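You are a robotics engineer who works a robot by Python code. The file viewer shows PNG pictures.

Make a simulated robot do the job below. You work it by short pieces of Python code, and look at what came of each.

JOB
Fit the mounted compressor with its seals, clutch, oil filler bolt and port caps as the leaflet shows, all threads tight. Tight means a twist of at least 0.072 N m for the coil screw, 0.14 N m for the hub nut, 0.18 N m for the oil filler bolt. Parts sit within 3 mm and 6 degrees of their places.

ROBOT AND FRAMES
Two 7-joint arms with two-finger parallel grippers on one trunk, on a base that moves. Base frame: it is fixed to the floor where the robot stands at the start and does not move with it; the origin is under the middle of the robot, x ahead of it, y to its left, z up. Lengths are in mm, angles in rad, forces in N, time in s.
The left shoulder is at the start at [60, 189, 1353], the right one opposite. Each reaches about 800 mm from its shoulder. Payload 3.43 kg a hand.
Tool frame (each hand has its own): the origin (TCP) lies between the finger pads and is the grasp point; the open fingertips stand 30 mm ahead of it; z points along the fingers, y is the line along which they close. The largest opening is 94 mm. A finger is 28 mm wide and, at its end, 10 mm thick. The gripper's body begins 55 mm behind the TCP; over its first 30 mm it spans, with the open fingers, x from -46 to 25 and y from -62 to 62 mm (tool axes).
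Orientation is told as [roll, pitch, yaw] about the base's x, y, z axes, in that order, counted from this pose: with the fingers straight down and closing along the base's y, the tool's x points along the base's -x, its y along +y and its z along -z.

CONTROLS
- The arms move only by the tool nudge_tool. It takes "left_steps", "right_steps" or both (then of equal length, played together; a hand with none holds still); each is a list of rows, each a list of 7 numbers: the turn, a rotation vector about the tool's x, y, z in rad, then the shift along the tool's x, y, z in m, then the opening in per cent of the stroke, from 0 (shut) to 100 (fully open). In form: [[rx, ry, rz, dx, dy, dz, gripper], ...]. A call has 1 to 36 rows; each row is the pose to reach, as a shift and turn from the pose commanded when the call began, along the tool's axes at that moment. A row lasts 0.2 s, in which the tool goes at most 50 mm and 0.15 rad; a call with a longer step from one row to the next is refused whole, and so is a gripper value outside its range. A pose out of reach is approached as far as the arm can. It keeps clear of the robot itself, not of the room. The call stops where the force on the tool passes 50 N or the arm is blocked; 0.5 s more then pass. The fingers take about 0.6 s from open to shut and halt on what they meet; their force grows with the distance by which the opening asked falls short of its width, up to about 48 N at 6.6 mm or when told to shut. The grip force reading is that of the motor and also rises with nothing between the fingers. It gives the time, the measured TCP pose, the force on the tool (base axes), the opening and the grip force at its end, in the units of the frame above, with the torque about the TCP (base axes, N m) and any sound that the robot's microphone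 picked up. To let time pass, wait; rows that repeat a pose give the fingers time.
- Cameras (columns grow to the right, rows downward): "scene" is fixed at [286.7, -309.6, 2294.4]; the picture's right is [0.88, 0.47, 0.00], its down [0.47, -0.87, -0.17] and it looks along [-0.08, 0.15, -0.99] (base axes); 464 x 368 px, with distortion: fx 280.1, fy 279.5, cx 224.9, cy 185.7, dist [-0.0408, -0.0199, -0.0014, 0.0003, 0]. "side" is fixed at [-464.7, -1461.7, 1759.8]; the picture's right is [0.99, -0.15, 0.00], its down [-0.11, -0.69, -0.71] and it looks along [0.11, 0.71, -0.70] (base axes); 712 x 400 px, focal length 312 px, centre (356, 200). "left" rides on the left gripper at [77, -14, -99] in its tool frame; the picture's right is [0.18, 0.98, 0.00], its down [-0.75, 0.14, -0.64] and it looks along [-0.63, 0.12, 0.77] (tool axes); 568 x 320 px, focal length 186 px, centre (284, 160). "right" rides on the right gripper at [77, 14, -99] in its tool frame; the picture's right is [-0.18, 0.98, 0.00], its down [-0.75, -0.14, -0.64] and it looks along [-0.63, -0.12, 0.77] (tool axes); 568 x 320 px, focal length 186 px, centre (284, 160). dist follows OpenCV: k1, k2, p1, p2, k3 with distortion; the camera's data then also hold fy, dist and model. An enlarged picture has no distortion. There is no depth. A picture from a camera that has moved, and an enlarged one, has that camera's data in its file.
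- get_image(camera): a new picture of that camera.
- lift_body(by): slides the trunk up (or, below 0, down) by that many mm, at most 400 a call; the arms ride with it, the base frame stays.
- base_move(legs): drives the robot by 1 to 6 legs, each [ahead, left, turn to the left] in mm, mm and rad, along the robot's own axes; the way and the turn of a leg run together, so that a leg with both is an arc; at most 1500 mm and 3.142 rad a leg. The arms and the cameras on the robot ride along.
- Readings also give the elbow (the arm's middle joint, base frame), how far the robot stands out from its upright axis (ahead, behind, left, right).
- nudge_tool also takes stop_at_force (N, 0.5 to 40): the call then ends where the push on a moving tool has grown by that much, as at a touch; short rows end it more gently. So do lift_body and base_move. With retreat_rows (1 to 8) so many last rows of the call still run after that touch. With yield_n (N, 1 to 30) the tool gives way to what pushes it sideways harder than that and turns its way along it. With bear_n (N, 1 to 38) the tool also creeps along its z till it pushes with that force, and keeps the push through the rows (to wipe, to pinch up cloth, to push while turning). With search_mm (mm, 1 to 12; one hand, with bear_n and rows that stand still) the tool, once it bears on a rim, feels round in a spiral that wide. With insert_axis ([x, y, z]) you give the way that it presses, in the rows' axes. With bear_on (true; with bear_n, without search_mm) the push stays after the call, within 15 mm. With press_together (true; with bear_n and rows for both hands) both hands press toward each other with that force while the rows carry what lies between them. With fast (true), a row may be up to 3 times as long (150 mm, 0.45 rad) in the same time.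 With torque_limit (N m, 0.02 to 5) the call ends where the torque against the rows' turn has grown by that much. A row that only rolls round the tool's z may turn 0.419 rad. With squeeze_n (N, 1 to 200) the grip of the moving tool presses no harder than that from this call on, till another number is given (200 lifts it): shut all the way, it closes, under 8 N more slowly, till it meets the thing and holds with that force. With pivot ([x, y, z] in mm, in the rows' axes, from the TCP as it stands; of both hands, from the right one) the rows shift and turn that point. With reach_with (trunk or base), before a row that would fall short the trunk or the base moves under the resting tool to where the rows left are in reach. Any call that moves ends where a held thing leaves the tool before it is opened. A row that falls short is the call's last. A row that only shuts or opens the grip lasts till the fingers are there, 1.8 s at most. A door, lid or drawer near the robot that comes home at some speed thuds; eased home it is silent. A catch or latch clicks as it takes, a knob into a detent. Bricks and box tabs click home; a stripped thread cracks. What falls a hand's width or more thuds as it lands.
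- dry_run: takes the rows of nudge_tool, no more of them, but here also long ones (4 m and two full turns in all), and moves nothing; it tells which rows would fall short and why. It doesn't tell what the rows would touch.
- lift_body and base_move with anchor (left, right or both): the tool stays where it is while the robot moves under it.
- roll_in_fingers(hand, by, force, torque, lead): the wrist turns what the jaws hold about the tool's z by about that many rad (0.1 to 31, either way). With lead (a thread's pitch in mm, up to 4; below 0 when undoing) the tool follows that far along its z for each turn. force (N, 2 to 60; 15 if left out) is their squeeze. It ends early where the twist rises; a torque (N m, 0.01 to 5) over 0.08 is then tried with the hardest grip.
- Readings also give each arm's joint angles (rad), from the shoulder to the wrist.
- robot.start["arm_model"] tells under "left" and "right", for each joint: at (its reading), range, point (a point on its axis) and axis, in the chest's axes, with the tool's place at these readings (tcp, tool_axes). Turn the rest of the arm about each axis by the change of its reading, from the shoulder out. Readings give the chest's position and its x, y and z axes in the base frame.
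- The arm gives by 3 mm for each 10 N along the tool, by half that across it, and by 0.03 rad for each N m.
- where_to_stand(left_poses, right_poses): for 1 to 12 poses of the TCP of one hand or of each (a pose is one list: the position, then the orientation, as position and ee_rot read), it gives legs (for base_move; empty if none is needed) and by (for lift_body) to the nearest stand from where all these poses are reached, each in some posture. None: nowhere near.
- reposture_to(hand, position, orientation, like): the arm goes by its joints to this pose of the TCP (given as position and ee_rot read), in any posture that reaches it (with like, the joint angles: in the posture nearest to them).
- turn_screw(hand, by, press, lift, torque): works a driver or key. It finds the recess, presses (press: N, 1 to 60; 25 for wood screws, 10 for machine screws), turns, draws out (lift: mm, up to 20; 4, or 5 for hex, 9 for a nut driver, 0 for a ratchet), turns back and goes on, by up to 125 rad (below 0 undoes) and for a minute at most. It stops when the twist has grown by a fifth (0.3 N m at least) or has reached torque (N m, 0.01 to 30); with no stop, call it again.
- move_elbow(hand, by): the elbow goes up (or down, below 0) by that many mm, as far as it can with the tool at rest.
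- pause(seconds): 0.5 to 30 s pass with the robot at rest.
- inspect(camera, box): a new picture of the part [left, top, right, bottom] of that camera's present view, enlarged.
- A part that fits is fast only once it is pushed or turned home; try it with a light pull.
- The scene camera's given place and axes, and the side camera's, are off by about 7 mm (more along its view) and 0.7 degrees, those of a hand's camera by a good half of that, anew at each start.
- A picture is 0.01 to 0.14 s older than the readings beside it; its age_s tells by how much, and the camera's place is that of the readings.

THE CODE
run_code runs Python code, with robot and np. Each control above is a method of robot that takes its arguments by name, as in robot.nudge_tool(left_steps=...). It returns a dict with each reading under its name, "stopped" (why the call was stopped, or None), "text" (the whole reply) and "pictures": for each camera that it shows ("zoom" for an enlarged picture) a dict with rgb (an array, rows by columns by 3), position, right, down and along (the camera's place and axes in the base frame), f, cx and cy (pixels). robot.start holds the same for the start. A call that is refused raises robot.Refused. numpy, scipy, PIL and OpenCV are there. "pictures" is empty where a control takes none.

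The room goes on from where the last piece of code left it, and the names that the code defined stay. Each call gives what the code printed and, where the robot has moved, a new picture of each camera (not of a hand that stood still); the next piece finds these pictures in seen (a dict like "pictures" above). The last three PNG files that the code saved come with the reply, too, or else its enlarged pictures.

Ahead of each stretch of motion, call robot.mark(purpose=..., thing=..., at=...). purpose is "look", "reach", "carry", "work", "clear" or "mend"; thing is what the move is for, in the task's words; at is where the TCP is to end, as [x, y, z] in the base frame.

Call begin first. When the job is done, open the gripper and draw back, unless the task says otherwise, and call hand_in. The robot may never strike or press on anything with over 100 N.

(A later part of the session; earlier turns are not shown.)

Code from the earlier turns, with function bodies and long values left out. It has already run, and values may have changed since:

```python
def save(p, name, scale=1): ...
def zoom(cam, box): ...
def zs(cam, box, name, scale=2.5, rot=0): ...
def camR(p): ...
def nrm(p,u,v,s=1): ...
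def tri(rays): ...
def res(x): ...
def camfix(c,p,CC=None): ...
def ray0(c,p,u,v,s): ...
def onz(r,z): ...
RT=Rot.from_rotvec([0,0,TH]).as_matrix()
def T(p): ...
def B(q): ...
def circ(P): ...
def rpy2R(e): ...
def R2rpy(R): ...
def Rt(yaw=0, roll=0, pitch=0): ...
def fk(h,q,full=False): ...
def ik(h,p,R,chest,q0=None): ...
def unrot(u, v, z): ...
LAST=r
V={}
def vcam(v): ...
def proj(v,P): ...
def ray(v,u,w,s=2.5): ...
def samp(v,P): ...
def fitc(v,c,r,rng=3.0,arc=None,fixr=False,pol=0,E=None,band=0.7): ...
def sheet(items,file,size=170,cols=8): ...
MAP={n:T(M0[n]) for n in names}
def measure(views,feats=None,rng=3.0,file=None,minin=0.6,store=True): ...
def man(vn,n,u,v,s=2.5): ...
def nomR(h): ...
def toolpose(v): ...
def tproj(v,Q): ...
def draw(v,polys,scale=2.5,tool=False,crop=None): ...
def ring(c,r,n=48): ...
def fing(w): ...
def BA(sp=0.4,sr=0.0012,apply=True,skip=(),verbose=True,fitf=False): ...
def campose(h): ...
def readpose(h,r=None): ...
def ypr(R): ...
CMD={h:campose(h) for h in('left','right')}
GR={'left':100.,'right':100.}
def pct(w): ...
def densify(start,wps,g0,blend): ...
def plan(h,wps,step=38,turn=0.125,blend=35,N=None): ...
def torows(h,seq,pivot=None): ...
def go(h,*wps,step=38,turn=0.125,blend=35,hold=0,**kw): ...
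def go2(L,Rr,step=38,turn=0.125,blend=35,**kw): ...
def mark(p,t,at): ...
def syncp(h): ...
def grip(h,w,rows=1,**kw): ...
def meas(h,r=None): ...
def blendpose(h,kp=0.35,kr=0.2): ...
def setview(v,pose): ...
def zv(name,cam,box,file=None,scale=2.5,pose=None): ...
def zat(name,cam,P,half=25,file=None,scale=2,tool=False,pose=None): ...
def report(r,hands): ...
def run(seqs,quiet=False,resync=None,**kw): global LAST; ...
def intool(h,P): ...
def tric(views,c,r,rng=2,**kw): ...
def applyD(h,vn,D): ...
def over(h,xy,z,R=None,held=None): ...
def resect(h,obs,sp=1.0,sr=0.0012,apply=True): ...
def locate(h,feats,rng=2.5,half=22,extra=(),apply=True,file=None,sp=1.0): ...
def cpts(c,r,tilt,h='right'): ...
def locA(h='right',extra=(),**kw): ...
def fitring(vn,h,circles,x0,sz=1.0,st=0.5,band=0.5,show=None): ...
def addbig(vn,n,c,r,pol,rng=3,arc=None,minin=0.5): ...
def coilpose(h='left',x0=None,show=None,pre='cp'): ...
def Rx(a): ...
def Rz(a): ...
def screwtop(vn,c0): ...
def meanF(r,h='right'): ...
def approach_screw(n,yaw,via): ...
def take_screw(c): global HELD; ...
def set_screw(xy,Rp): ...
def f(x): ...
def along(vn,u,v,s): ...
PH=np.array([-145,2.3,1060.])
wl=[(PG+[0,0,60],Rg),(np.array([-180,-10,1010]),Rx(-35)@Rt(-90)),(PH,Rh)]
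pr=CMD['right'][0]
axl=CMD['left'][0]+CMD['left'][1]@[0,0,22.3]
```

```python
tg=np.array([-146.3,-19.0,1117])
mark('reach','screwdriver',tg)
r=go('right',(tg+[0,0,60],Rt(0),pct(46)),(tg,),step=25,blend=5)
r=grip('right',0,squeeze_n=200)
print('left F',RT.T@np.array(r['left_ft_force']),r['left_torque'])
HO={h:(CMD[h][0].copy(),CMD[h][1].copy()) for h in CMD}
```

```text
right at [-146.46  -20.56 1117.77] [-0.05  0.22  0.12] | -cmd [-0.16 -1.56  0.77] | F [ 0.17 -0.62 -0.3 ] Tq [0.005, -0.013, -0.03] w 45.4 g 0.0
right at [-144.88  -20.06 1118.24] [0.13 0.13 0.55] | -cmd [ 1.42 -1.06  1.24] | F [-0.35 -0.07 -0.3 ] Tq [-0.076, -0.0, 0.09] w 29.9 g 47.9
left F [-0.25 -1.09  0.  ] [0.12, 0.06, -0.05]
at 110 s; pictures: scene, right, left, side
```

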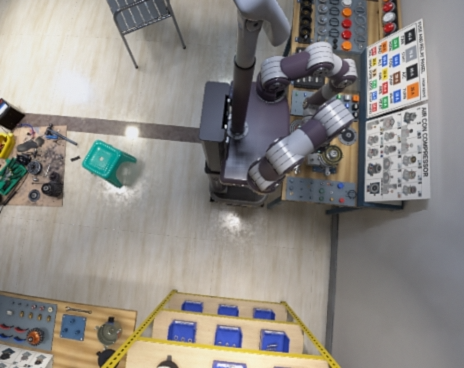

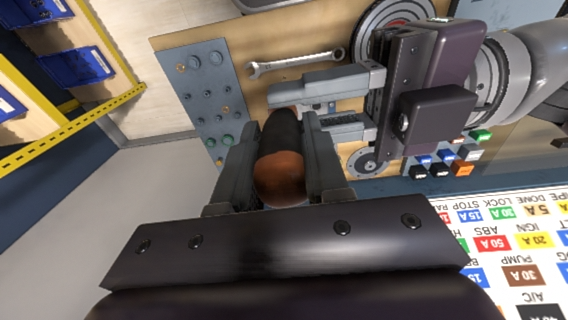

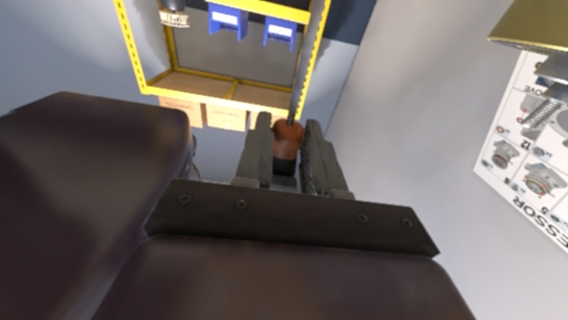

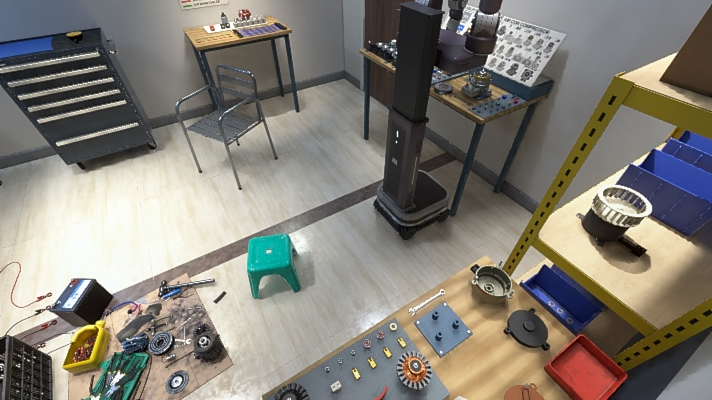

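```python
mark('clear','screwdriver',[-175,135,1012])
r=grip('left',44,rows=2,quiet=True)
pl=CMD['left'][0]
TIP=np.array([0,0,171.0])
wl=[(pl+[0,55,0],),([-175,135,1012],)]
print(robot.dry_run(left_steps=torows('left',plan('left',wl)))['text'][:300])
pr=CMD['right'][0];b=MAP['b1']
mark('carry','screwdriver',[b[0],b[1],1139])
N=11
sl=plan('left',wl,N=8);sl+=[sl[-1]]*(N-8)
sr=[(pr,CMD['right'][1],0.)]*3+plan('right',[(pr+[10,2,35],),([b[0],b[1],1156],),([b[0],b[1],1141],)],blend=15,N=8)
r=run({'left':sl,'right':sr})
blendpose('left',0.5,0.4);blendpose('right',0.4,0.3)
locate('right',['shim1','shim2','cu','hub','oil','pS','pD','wash'])
zat('R28','right',[0,0,171],27,'a.png',2,tool=True);zat('L28','left',[b[0],b[1],975],30,'b.png',2)
```

```text
every row is in reach
left at [-175.99  135.05 1012.69] [  66.92  -89.9  -157.13] | -cmd [-0.99  0.05  0.69] | F [-0.17  0.62  0.5 ] Tq [0.006, 0.041, -0.01] w 44.1 g 0.0
right at [ -56.65    0.98 1141.99] [0.   0.16 0.42] | -cmd [0.42 0.23 0.99] | F [-0.11  0.26 -0.8 ] Tq [0.0, 0.0, 0.02] w 29.9 g 47.6
['_shim1', '_shim2', '_cu', '_hub', '_oil', '_pS', '_pD', '_wash'] resect [ 0.39 -0.03  0.27] [-0.01 -0.02  0.25] n 8 res 0.8 -> [ -56.51    0.81 1141.67]
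at 113 s; pictures: scene, right, left, side, a.png, b.png
```

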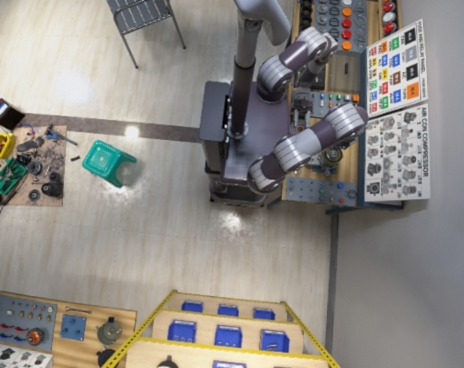

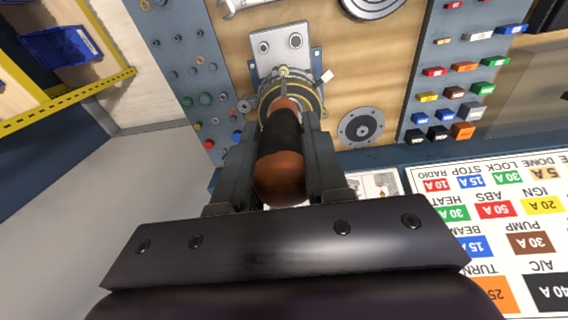

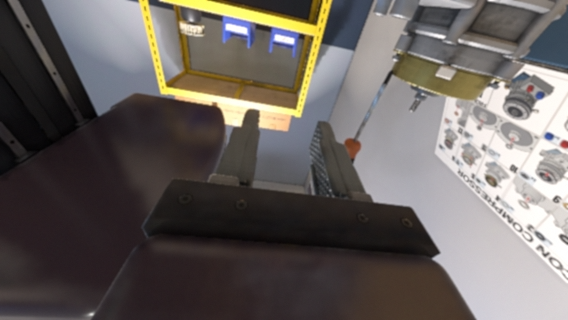

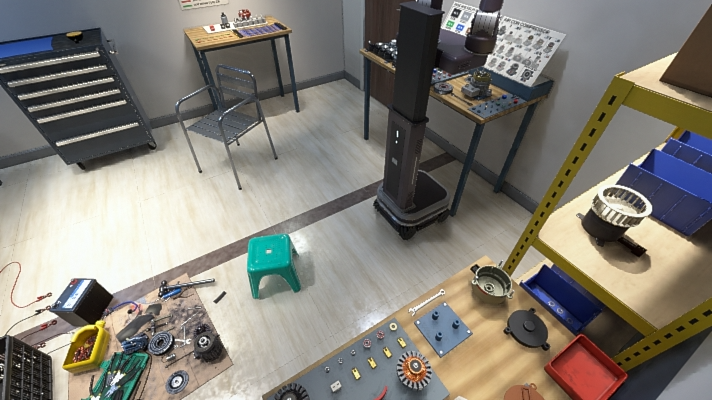

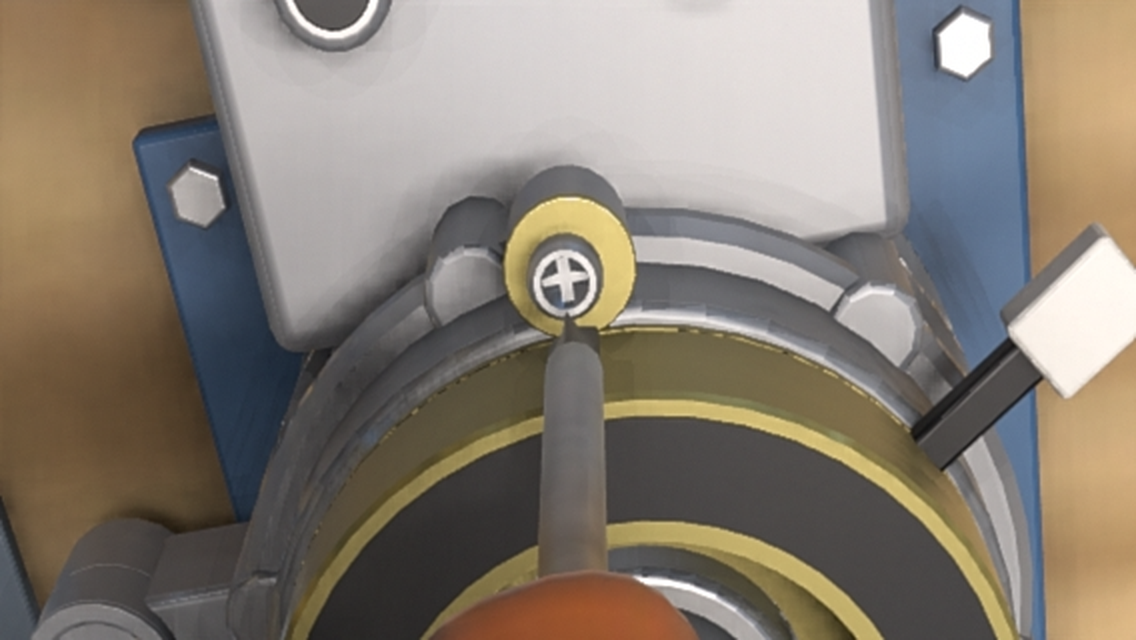

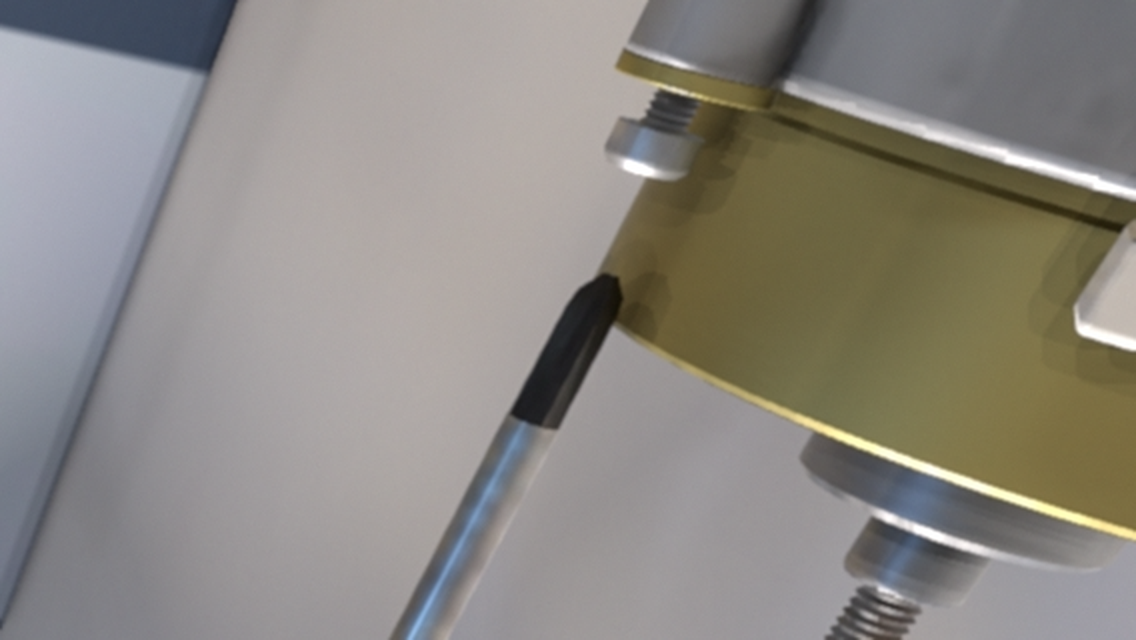

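```python
hd=tri([ray('L28',647,169,2),ray('R28',565,282,2)]);tp=tri([ray('L28',610,274,2),ray('R28',570,316,2)]);up=tri([ray('L28',412,632,2),ray('R28',573,480,2)])
print(hd,tp,tp-hd,intool('right',tp-hd+[*MAP['b1'][:2],hd[2]]))
for P,a,b_ in((hd,(647,169),(565,282)),(tp,(610,274),(570,316))): print(((proj('L28',P)+.5)*2-a),((proj('R28',P)+.5)*2-b_))
o,d=ray('L28',412,632,2);print(o+d*(tp[1]-o[1])/d[1])
```

```text
[-57.3    0.78 959.45] [-56.08   1.35 969.54] [ 1.22  0.57 10.09] [ -0.74   0.55 172.12]
[-2.03 -0.94] [2.2  2.71]
[-4.18 -2.29] [3.91 4.79]
[ -56.8     1.35 1011.69]
at 113 s; pictures: none, as the robot has not moved
```

```python
TIP=np.array([-0.7,0.5,172.1])
def tipto(P,R=None):
    R=CMD['right'][1] if R is None else R;return np.asarray(P,float)-R@TIP
def ctrl(name,h,**kw):
    global LAST
    r=getattr(robot,name)(hand=h,**kw);LAST=r;CMD[h]=meas(h);report(r,[h]);return r
b=MAP['b1'];tg=tipto([b[0],b[1],964.3],Rt(0))
mark('work','coil screw',tg)
r=go('right',(tg,Rt(0)),quiet=True)
r=ctrl('turn_screw','right',by=50,press=10,lift=4,torque=0.14)
print(r['time'],{k:v for k,v in r.items() if not k.startswith(('left_','right_','chest','text','pictures','trunk','robot','stands'))})
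zat('L29','left',[b[0],b[1],965],27,'b.png',2)
```

```text
right at [ -58.17    0.24 1133.26] [   0.29    0.1  -101.6 ] | -cmd [0. 0. 0.] | F [ 0.05  0.63 -1.4 ] Tq [-0.041, 0.006, -0.02] w 29.8 g 47.1
NOTE None ['turned: 8.43']
171.1 {'stopped': None, 'time': 171.1, 'turned': 8.43}
at 171 s; pictures: scene, right, left, side, b.png
```

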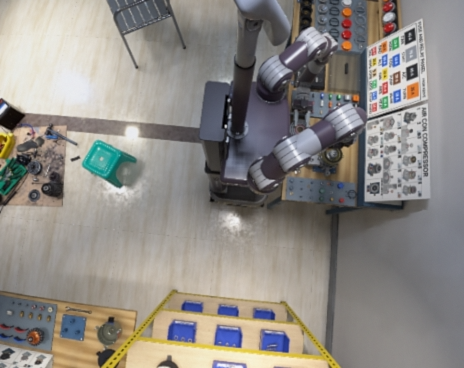

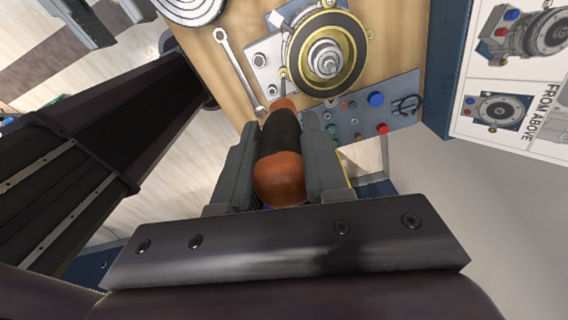

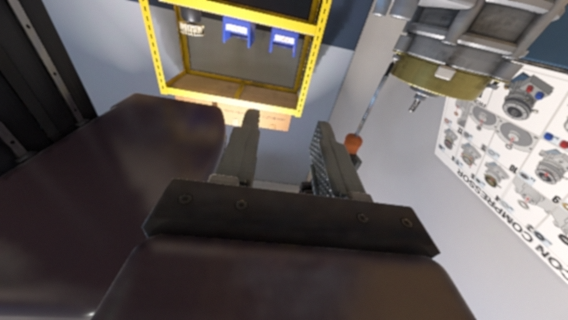

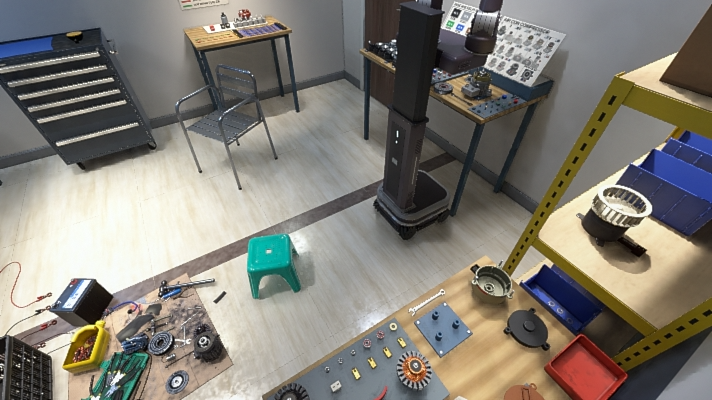

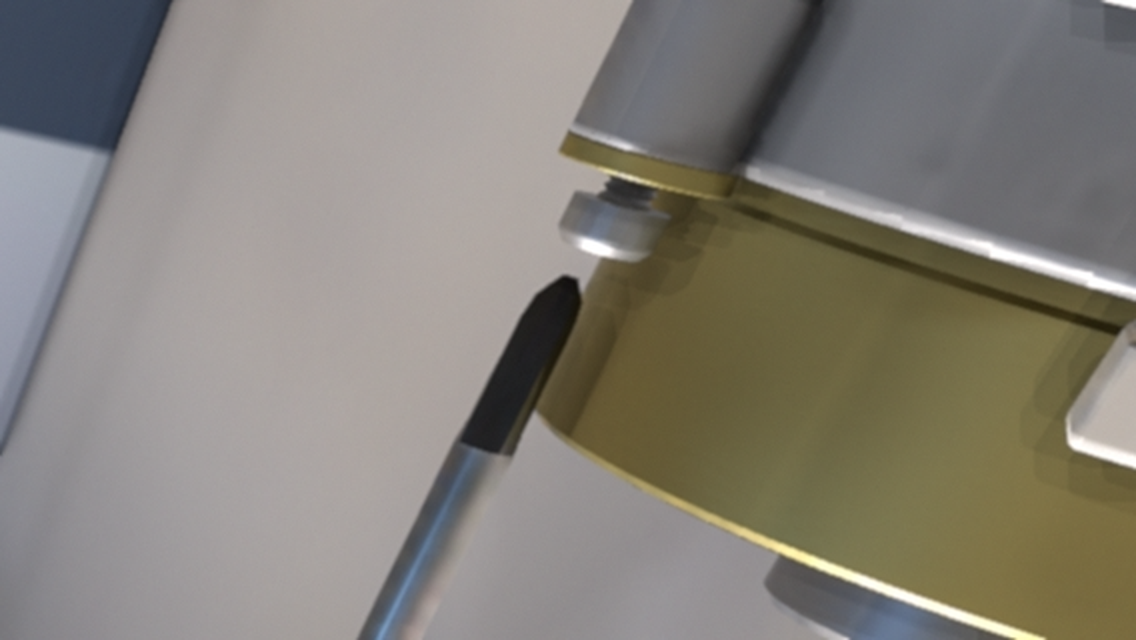

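```python
locate('right',['shim1','shim2','cu','hub','oil','pS','pD','wash'])
zat('R29','right',[0,0,171],27,'a.png',1.5,tool=True)
print('tip by model',CMD['right'][0]+CMD['right'][1]@TIP)
def onv(r,v): o,d=r;return o+d*(v-o[1])/d[1]
print(onv(ray('L29',570,276,2),0.75),onv(ray('L29',606,250,2),0.75))
r=ctrl('turn_screw','right',by=50,press=10,lift=4,torque=0.14)
print(r['time'])
zat('L29','left',[b[0],b[1],965],27,'b.png',1.5)
```

```text
['_cu', '_oil', '_pS', '_pD', '_wash'] resect [ 0.02  0.38 -0.74] [ 0.03 -0.01  0.04] n 5 res 0.9 -> [ -58.14    0.62 1132.51]
tip by model [-56.85   0.05 960.42]
[-58.96   0.75 961.42] [-56.81   0.75 958.72]
right at [ -57.86   -1.51 1129.7 ] [  0.48   0.13 -81.39] | -cmd [0. 0. 0.] | F [ 0.55  0.53 -0.6 ] Tq [0.012, 0.028, -0.01] w 29.7 g 46.3
NOTE None ['turned: 15.935']
221.1
at 221 s; pictures: scene, right, side, a.png, b.png
```

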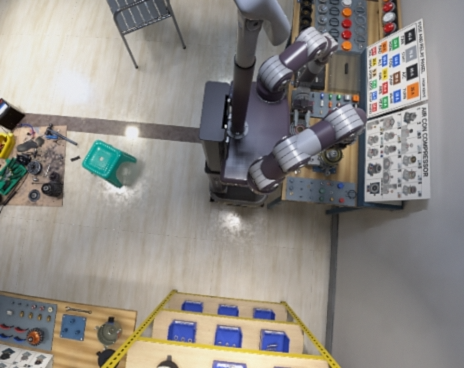

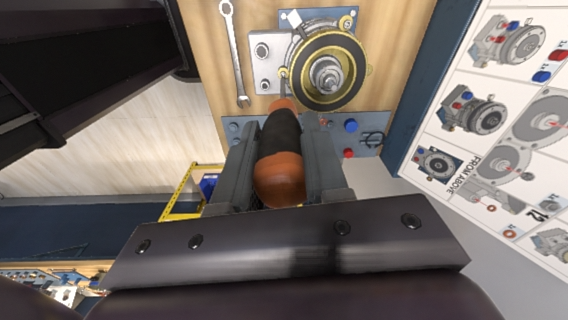

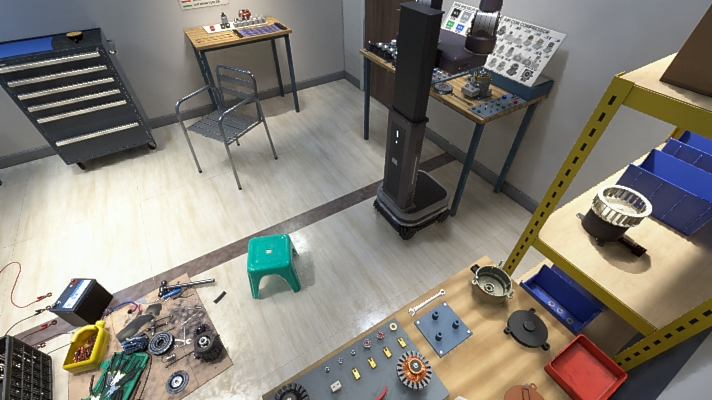

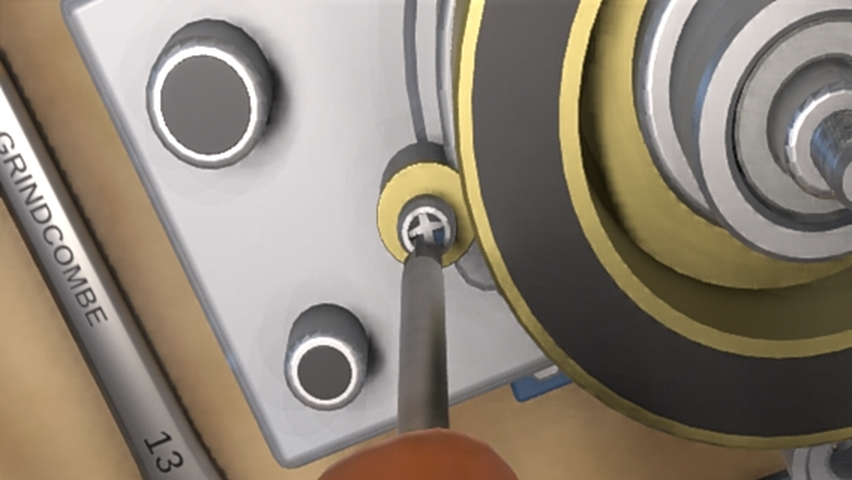

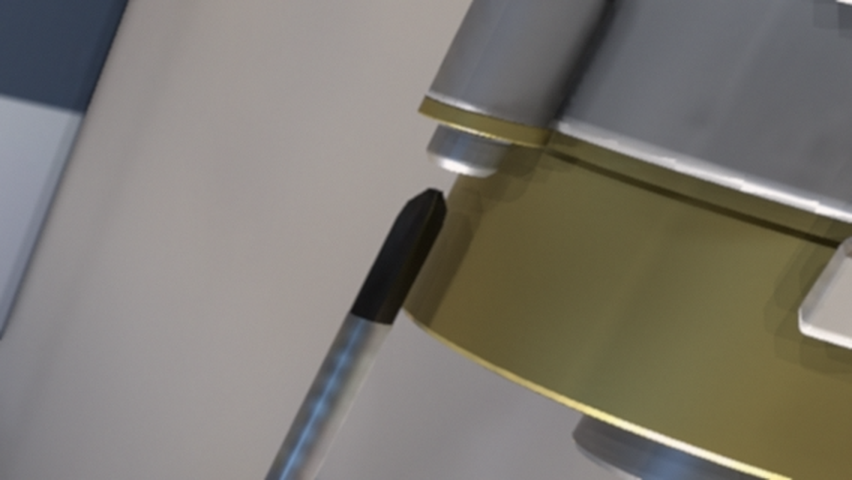

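```python
locate('right',['shim1','shim2','cu','hub','oil','pS','pD','wash'])
zat('R29','right',[0,0,171],27,'a.png',2,tool=True)
print('tip by model',CMD['right'][0]+CMD['right'][1]@TIP)
print(onv(ray('L29',433,189,1.5),0.75),onv(ray('L29',463,167,1.5),0.75))
```

```text
['_cu', '_pS', '_pD'] resect [-0.22  0.87  0.68] [-0. -0. -0.] n 3 res 0.4 -> [ -58.08   -0.64 1130.38]
tip by model [-56.11  -0.66 958.29]
[-59.41   0.75 959.39] [-57.05   0.75 956.39]
at 221 s; pictures: a.png
```

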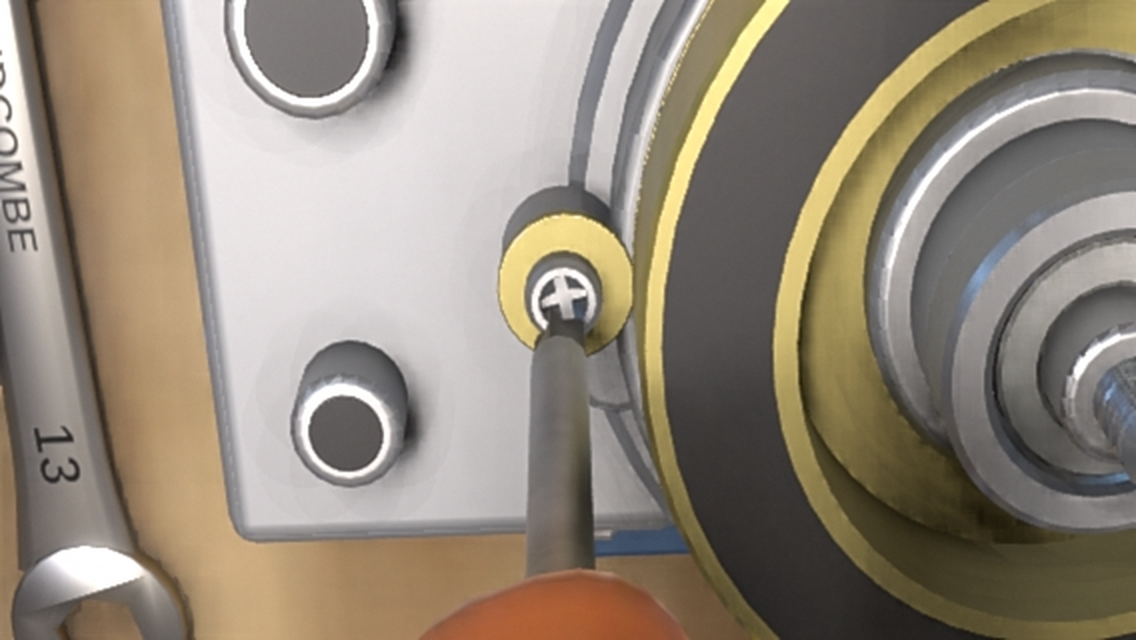

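```python
hd=tri([ray('L29',463,167,1.5),ray('R29',564,299,2)]);tp=tri([ray('L29',433,189,1.5),ray('R29',562,320,2)])
print(hd,tp,tp-hd);TIPn=intool('right',tp-hd+[b[0],b[1],hd[2]]);print(TIPn)
TIP=TIPn
R=CMD['right'][1]
r=go('right',(tipto([b[0],b[1],hd[2]+4.5]),),quiet=True)
r=ctrl('turn_screw','right',by=50,press=10,lift=4,torque=0.14)
print(r['time'])
zat('L29','left',[b[0],b[1],965],27,'b.png',1.5)
```

```text
[-57.17   1.23 956.33] [-57.95  -0.42 959.45] [-0.78 -1.65  3.12]
[ -0.67  -1.25 170.93]
right at [ -56.57    1.22 1125.17] [ -0.22   0.24 -38.05] | -cmd [0. 0. 0.] | F [ 0.6  0.4 -0.8] Tq [0.067, 0.004, 0.01] w 29.7 g 46.2
NOTE the twist has grown ['turned: 0.646', 'stopped: the twist has grown']
268.6
at 269 s; pictures: scene, right, left, side, b.png
```

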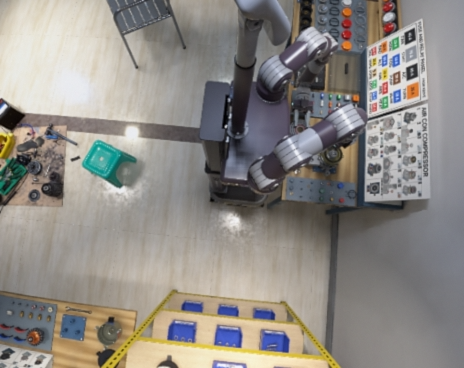

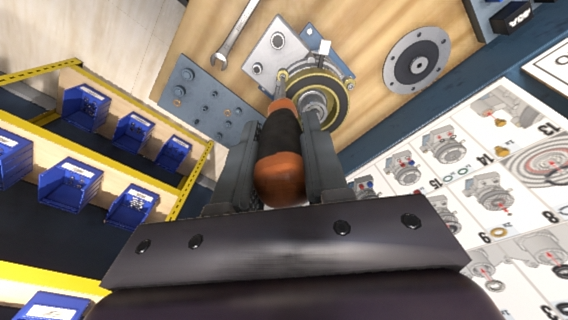

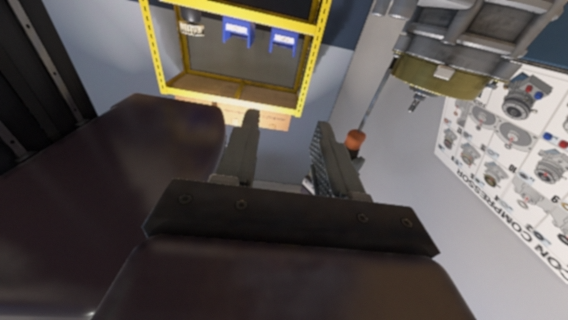

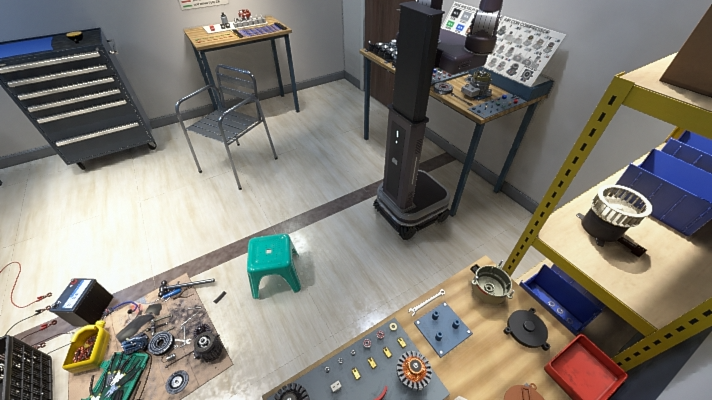

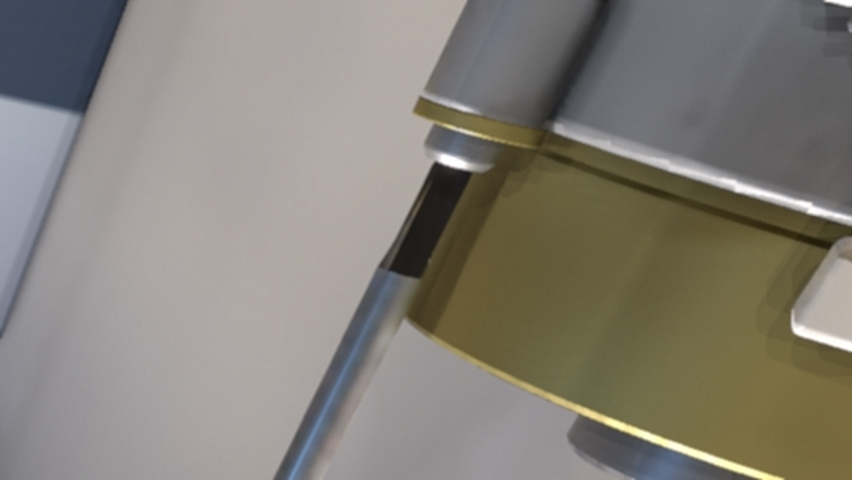

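```python
def twist(h,ang,step,pivot=(0,0,0),g=0.,lead=0.,hold=0,**kw):
    global LAST
    n=int(np.ceil(abs(ang)/step));y0=ypr(meas(h)[1])[2];z0=meas(h)[0][2]
    rows=[[0,0,ang*(i+1)/n,0,0,lead*ang*(i+1)/n/(2*np.pi)/1000,g] for i in range(n)];rows+=[rows[-1]]*hold
    if np.any(pivot): kw['pivot']=[float(x) for x in pivot]
    r=robot.nudge_tool(**{h+'_steps':rows},**kw);LAST=r;GR[h]=g;CMD[h]=meas(h);report(r,[h])
    print('turned deg',((y0-ypr(CMD[h][1])[2]+180)%360-180).round(2),'dz',(CMD[h][0][2]-z0).round(2),'t',r['time']);return r
r=twist('right',0.4,0.02,pivot=TIP,bear_n=9,torque_limit=0.13)
print(r['text'][-600:])
zat('L29','left',[b[0],b[1],965],27,'b.png',1.5)
```

```text
right at [ -55.08    1.75 1123.33] [ -0.62   0.18 -40.62] | -cmd [0. 0. 0.] | F [-0.09  0.04 -1.3 ] Tq [-0.013, 0.071, 0.05] w 29.7 g 46.1
NOTE stopped in row 4 (right hand): the torque grew by the amount asked; the commanded pose is now the measured one ['stopped in row 4 (right hand): the torque grew by the amount asked; the commanded pose is now the measured one']
turned deg 2.57 dz -1.84 t 269.9
0.04, 0.06, 0.05]
right_grip_width: 29.7
right_grip_force: 46.1
right_joint angles: [-0.602, 0.422, 0.579, 1.648, 0.003, 0.503, 1.3]
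right_elbow: [430.5, 108.4, 1553.1]
right joints allow a turn about the tool's z of: [1.571, -4.189]
trunk travel left (down, up): [-923.0, 67.0]
robot x, y, heading: [183.9, 76.4, 0.399]
stands out: [426.0, 263.0, 446.0, 278.0]
chest position: [186.8, 78.9, 1350.6]
chest axes: [[0.9231, 0.3844, -0.0015], [-0.3844, 0.9231, -0.0015], [0.0008, 0.002, 1.0]]
stopped in row 4 (right hand): the torque grew by the amount asked; the commanded pose is now the measured one
at 270 s; pictures: scene, left, side, b.png
```

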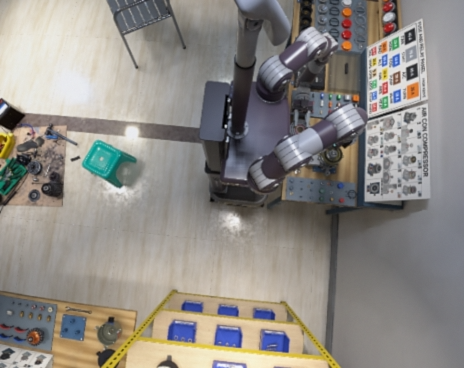

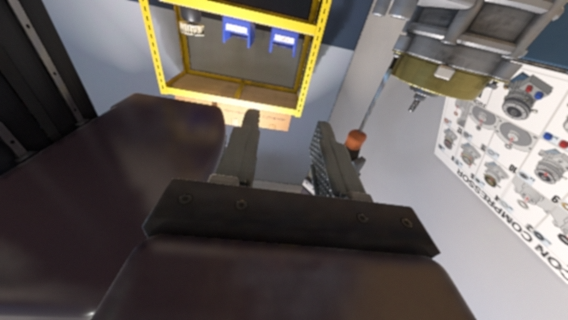

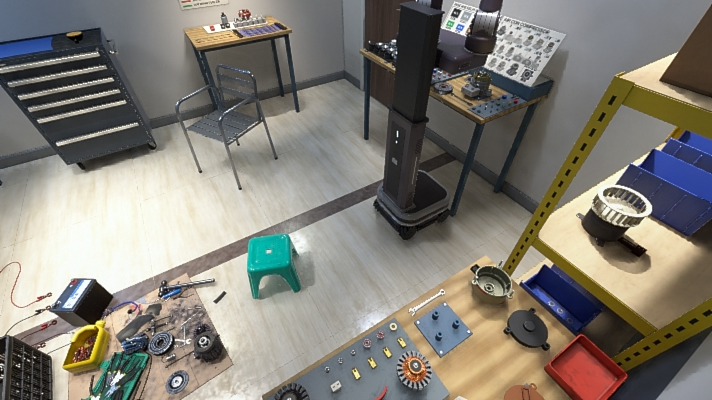

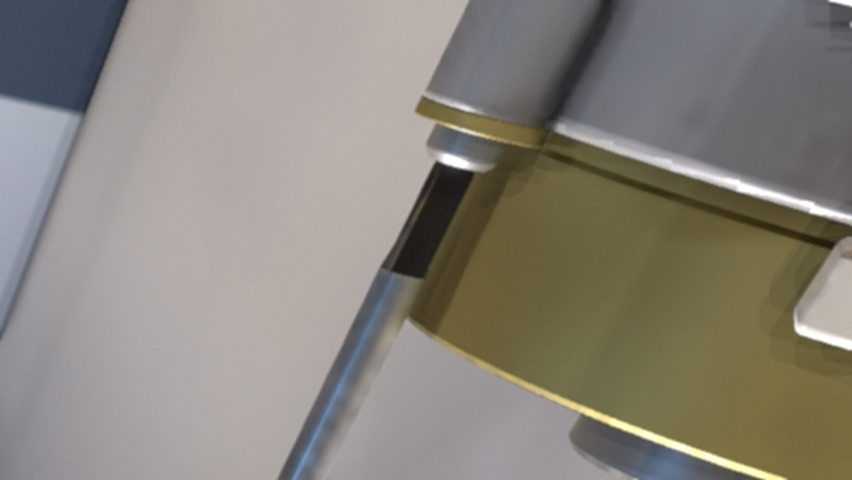

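```python
p,R=CMD['right'];b=MAP['b2'];Rp=Rt(-20)
mark('carry','screwdriver',tipto([b[0],b[1],967],Rp))
r=go('right',(p+[0,0,40],),(tipto([b[0],b[1],993],Rp),Rp),(tipto([b[0],b[1],967],Rp),),blend=14,step=25)
blendpose('right',0.5,0.5)
locate('right',['shim1','shim2','cu','hub','oil','pS','pD','wash'])
zat('R30','right',[0,0,171],27,'a.png',2,tool=True);zat('L30','left',[b[0],b[1],965],27,'b.png',2)
```

```text
right at [  18.56   56.27 1140.06] [  0.18  -0.18 -19.72] | -cmd [-0.14  1.12  2.13] | F [-0.46  0.2  -1.2 ] Tq [-0.013, -0.005, 0.02] w 29.7 g 44.9
['_shim1', '_shim2', '_cu', '_hub', '_pD', '_wash'] resect [0.03 0.41 0.39] [ 0.04 -0.09  0.05] n 6 res 1.2 -> [  18.66   56.12 1139.39]
at 272 s; pictures: scene, right, left, side, a.png, b.png
```

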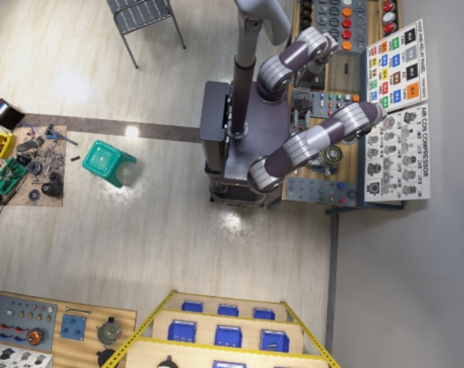

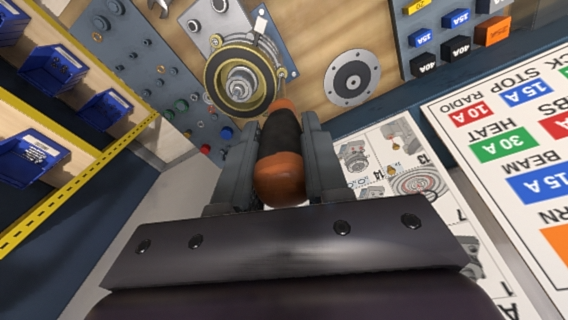

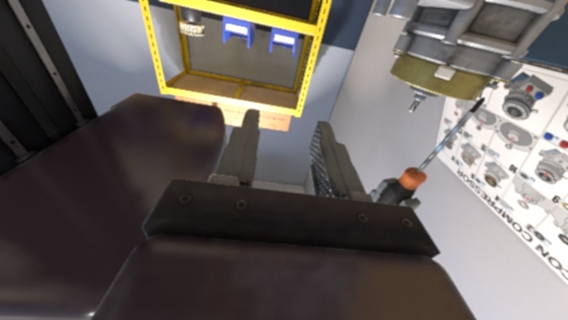

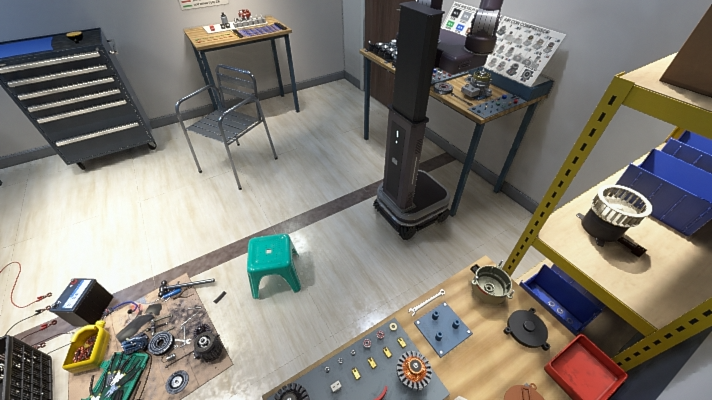

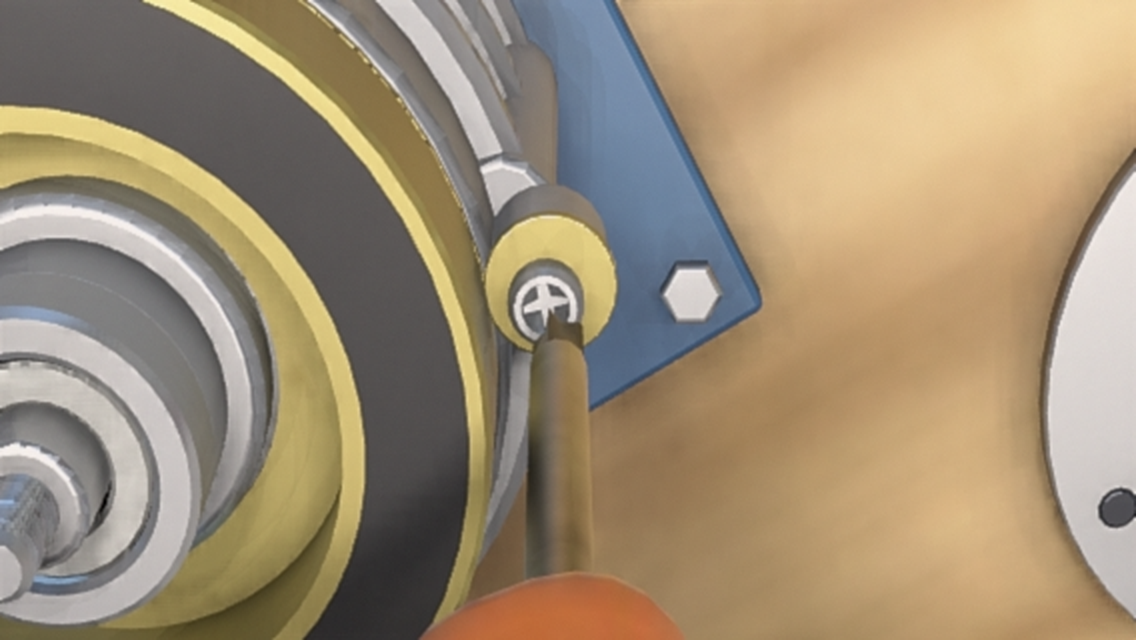

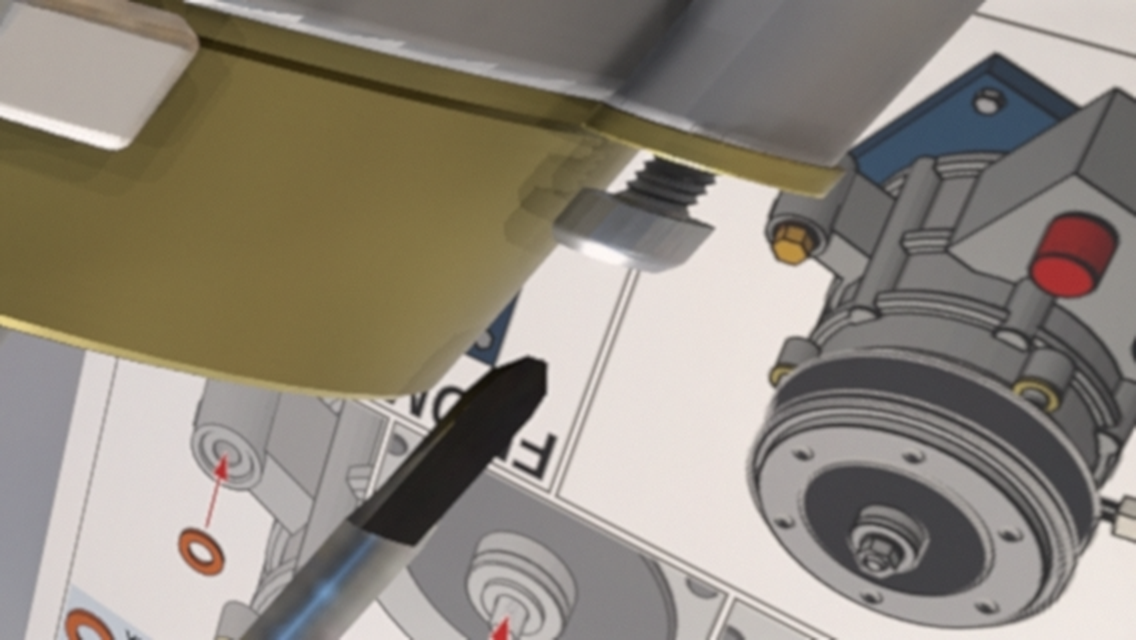

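```python
hd=tri([ray('L30',613,257,2),ray('R30',545,306,2)]);tp=tri([ray('L30',535,359,2),ray('R30',554,316,2)])
print(hd,tp,tp-hd);TIP=intool('right',tp-hd+[b[0],b[1],hd[2]]);print(TIP)
tg=tipto([b[0],b[1],hd[2]+4.5]);mark('work','coil screw',tg)
r=go('right',(tg,),quiet=True)
for i in range(3):
    r=ctrl('turn_screw','right',by=50,press=10,lift=4,torque=0.14);print(r['time'])
    if r['stopped'] or 'amiss' in r['text']: break
zat('L30','left',[b[0],b[1],965],27,'b.png',1.5)
```

```text
[ 18.65  53.52 959.95] [ 18.06  55.04 968.19] [-0.59  1.52  8.24]
[  0.54  -1.39 171.19]
right at [  18.73   51.06 1131.75] [  0.44   0.55 -90.51] | -cmd [0. 0. 0.] | F [-0.7  0.4 -1.2] Tq [0.022, 0.001, -0.03] w 29.7 g 45.4
NOTE None ['turned: 15.673']
334.1
right at [  17.44   51.89 1130.4 ] [  0.4    0.1  -70.92] | -cmd [0. 0. 0.] | F [ 0.35  0.07 -0.2 ] Tq [-0.008, -0.018, 0.03] w 29.6 g 45.7
NOTE None ['turned: 15.935']
383.2
right at [  18.99   53.34 1124.33] [ 0.28 -0.1  23.76] | -cmd [0. 0. 0.] | F [-0.8  -0.09 -0.2 ] Tq [0.016, 0.037, -0.01] w 29.6 g 45.2
NOTE the twist has grown ['turned: 1.326', 'stopped: the twist has grown']
391.0
at 391 s; pictures: scene, right, side, b.png
```

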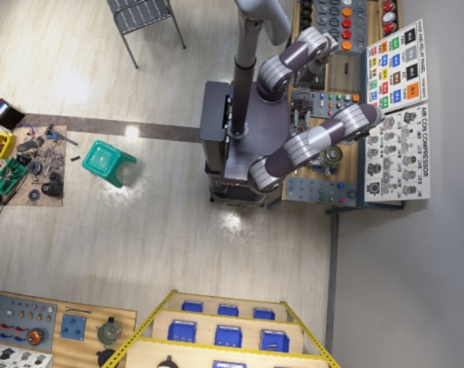

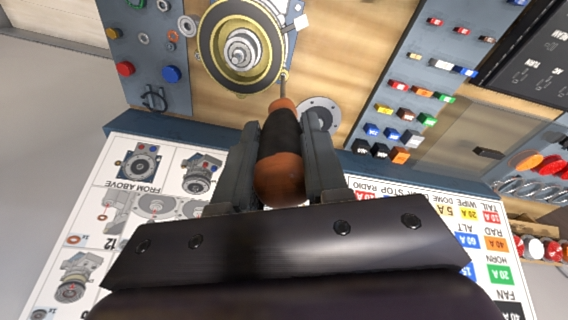

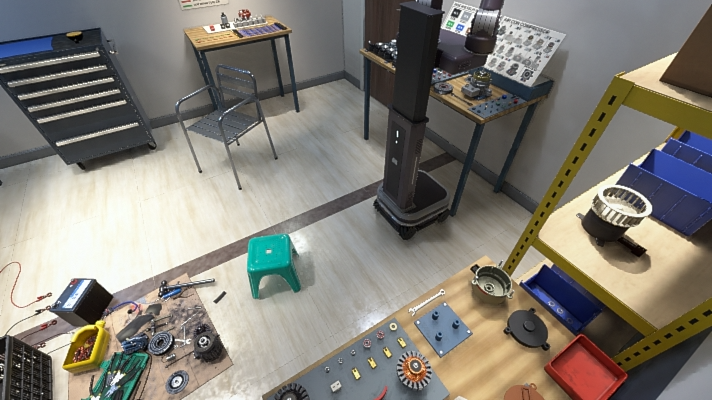

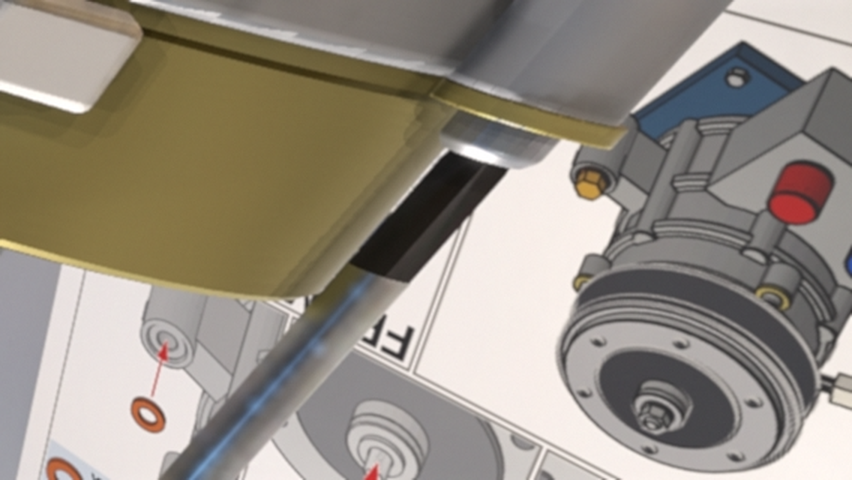

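```python
r=twist('right',0.4,0.02,pivot=TIP,bear_n=9,torque_limit=0.13)
p,R=CMD['right'];b=MAP['b3'];Rp=Rt(20)
mark('carry','screwdriver',tipto([b[0],b[1],966],Rp))
r=go('right',(p+[0,0,44],),(tipto([36,0,1000],Rp),Rp),(tipto([b[0],b[1],995],Rp),Rp),(tipto([b[0],b[1],966],Rp),),blend=14,step=25)
blendpose('right',0.5,0.5)
locate('right',['shim1','shim2','cu','hub','oil','pS','pD','wash'])
zat('R31','right',[0,0,171],27,'a.png',2,tool=True);zat('D31','side',[b[0],b[1],965],33,'b.png',2)
print(CMD['right'][0]+CMD['right'][1]@TIP,b)
```

```text
right at [  19.05   53.03 1124.27] [ 0.37 -0.08 14.41] | -cmd [0. 0. 0.] | F [-0.58 -0.08 -0.5 ] Tq [0.013, 0.005, 0.08] w 29.6 g 45.6
NOTE stopped in row 10 (right hand): the torque grew by the amount asked; the commanded pose is now the measured one ['stopped in row 10 (right hand): the torque grew by the amount asked; the commanded pose is now the measured one']
turned deg 9.35 dz -0.07 t 393.5
right at [  18.1   -52.08 1138.04] [ 0.1  -0.16 19.94] | -cmd [-0.57 -0.96  0.85] | F [-0.63  0.05  0.  ] Tq [0.011, -0.026, -0.03] w 29.6 g 45.2
['_cu', '_hub', '_oil', '_wash'] resect [0.96 0.06 0.55] [-0.02 -0.02 -0.07] n 4 res 1.6 -> [  19.34  -51.54 1138.16]
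[ 19.54 -52.86 966.97] [ 18.64 -52.61 948.67]
at 396 s; pictures: scene, right, side, a.png, b.png
```

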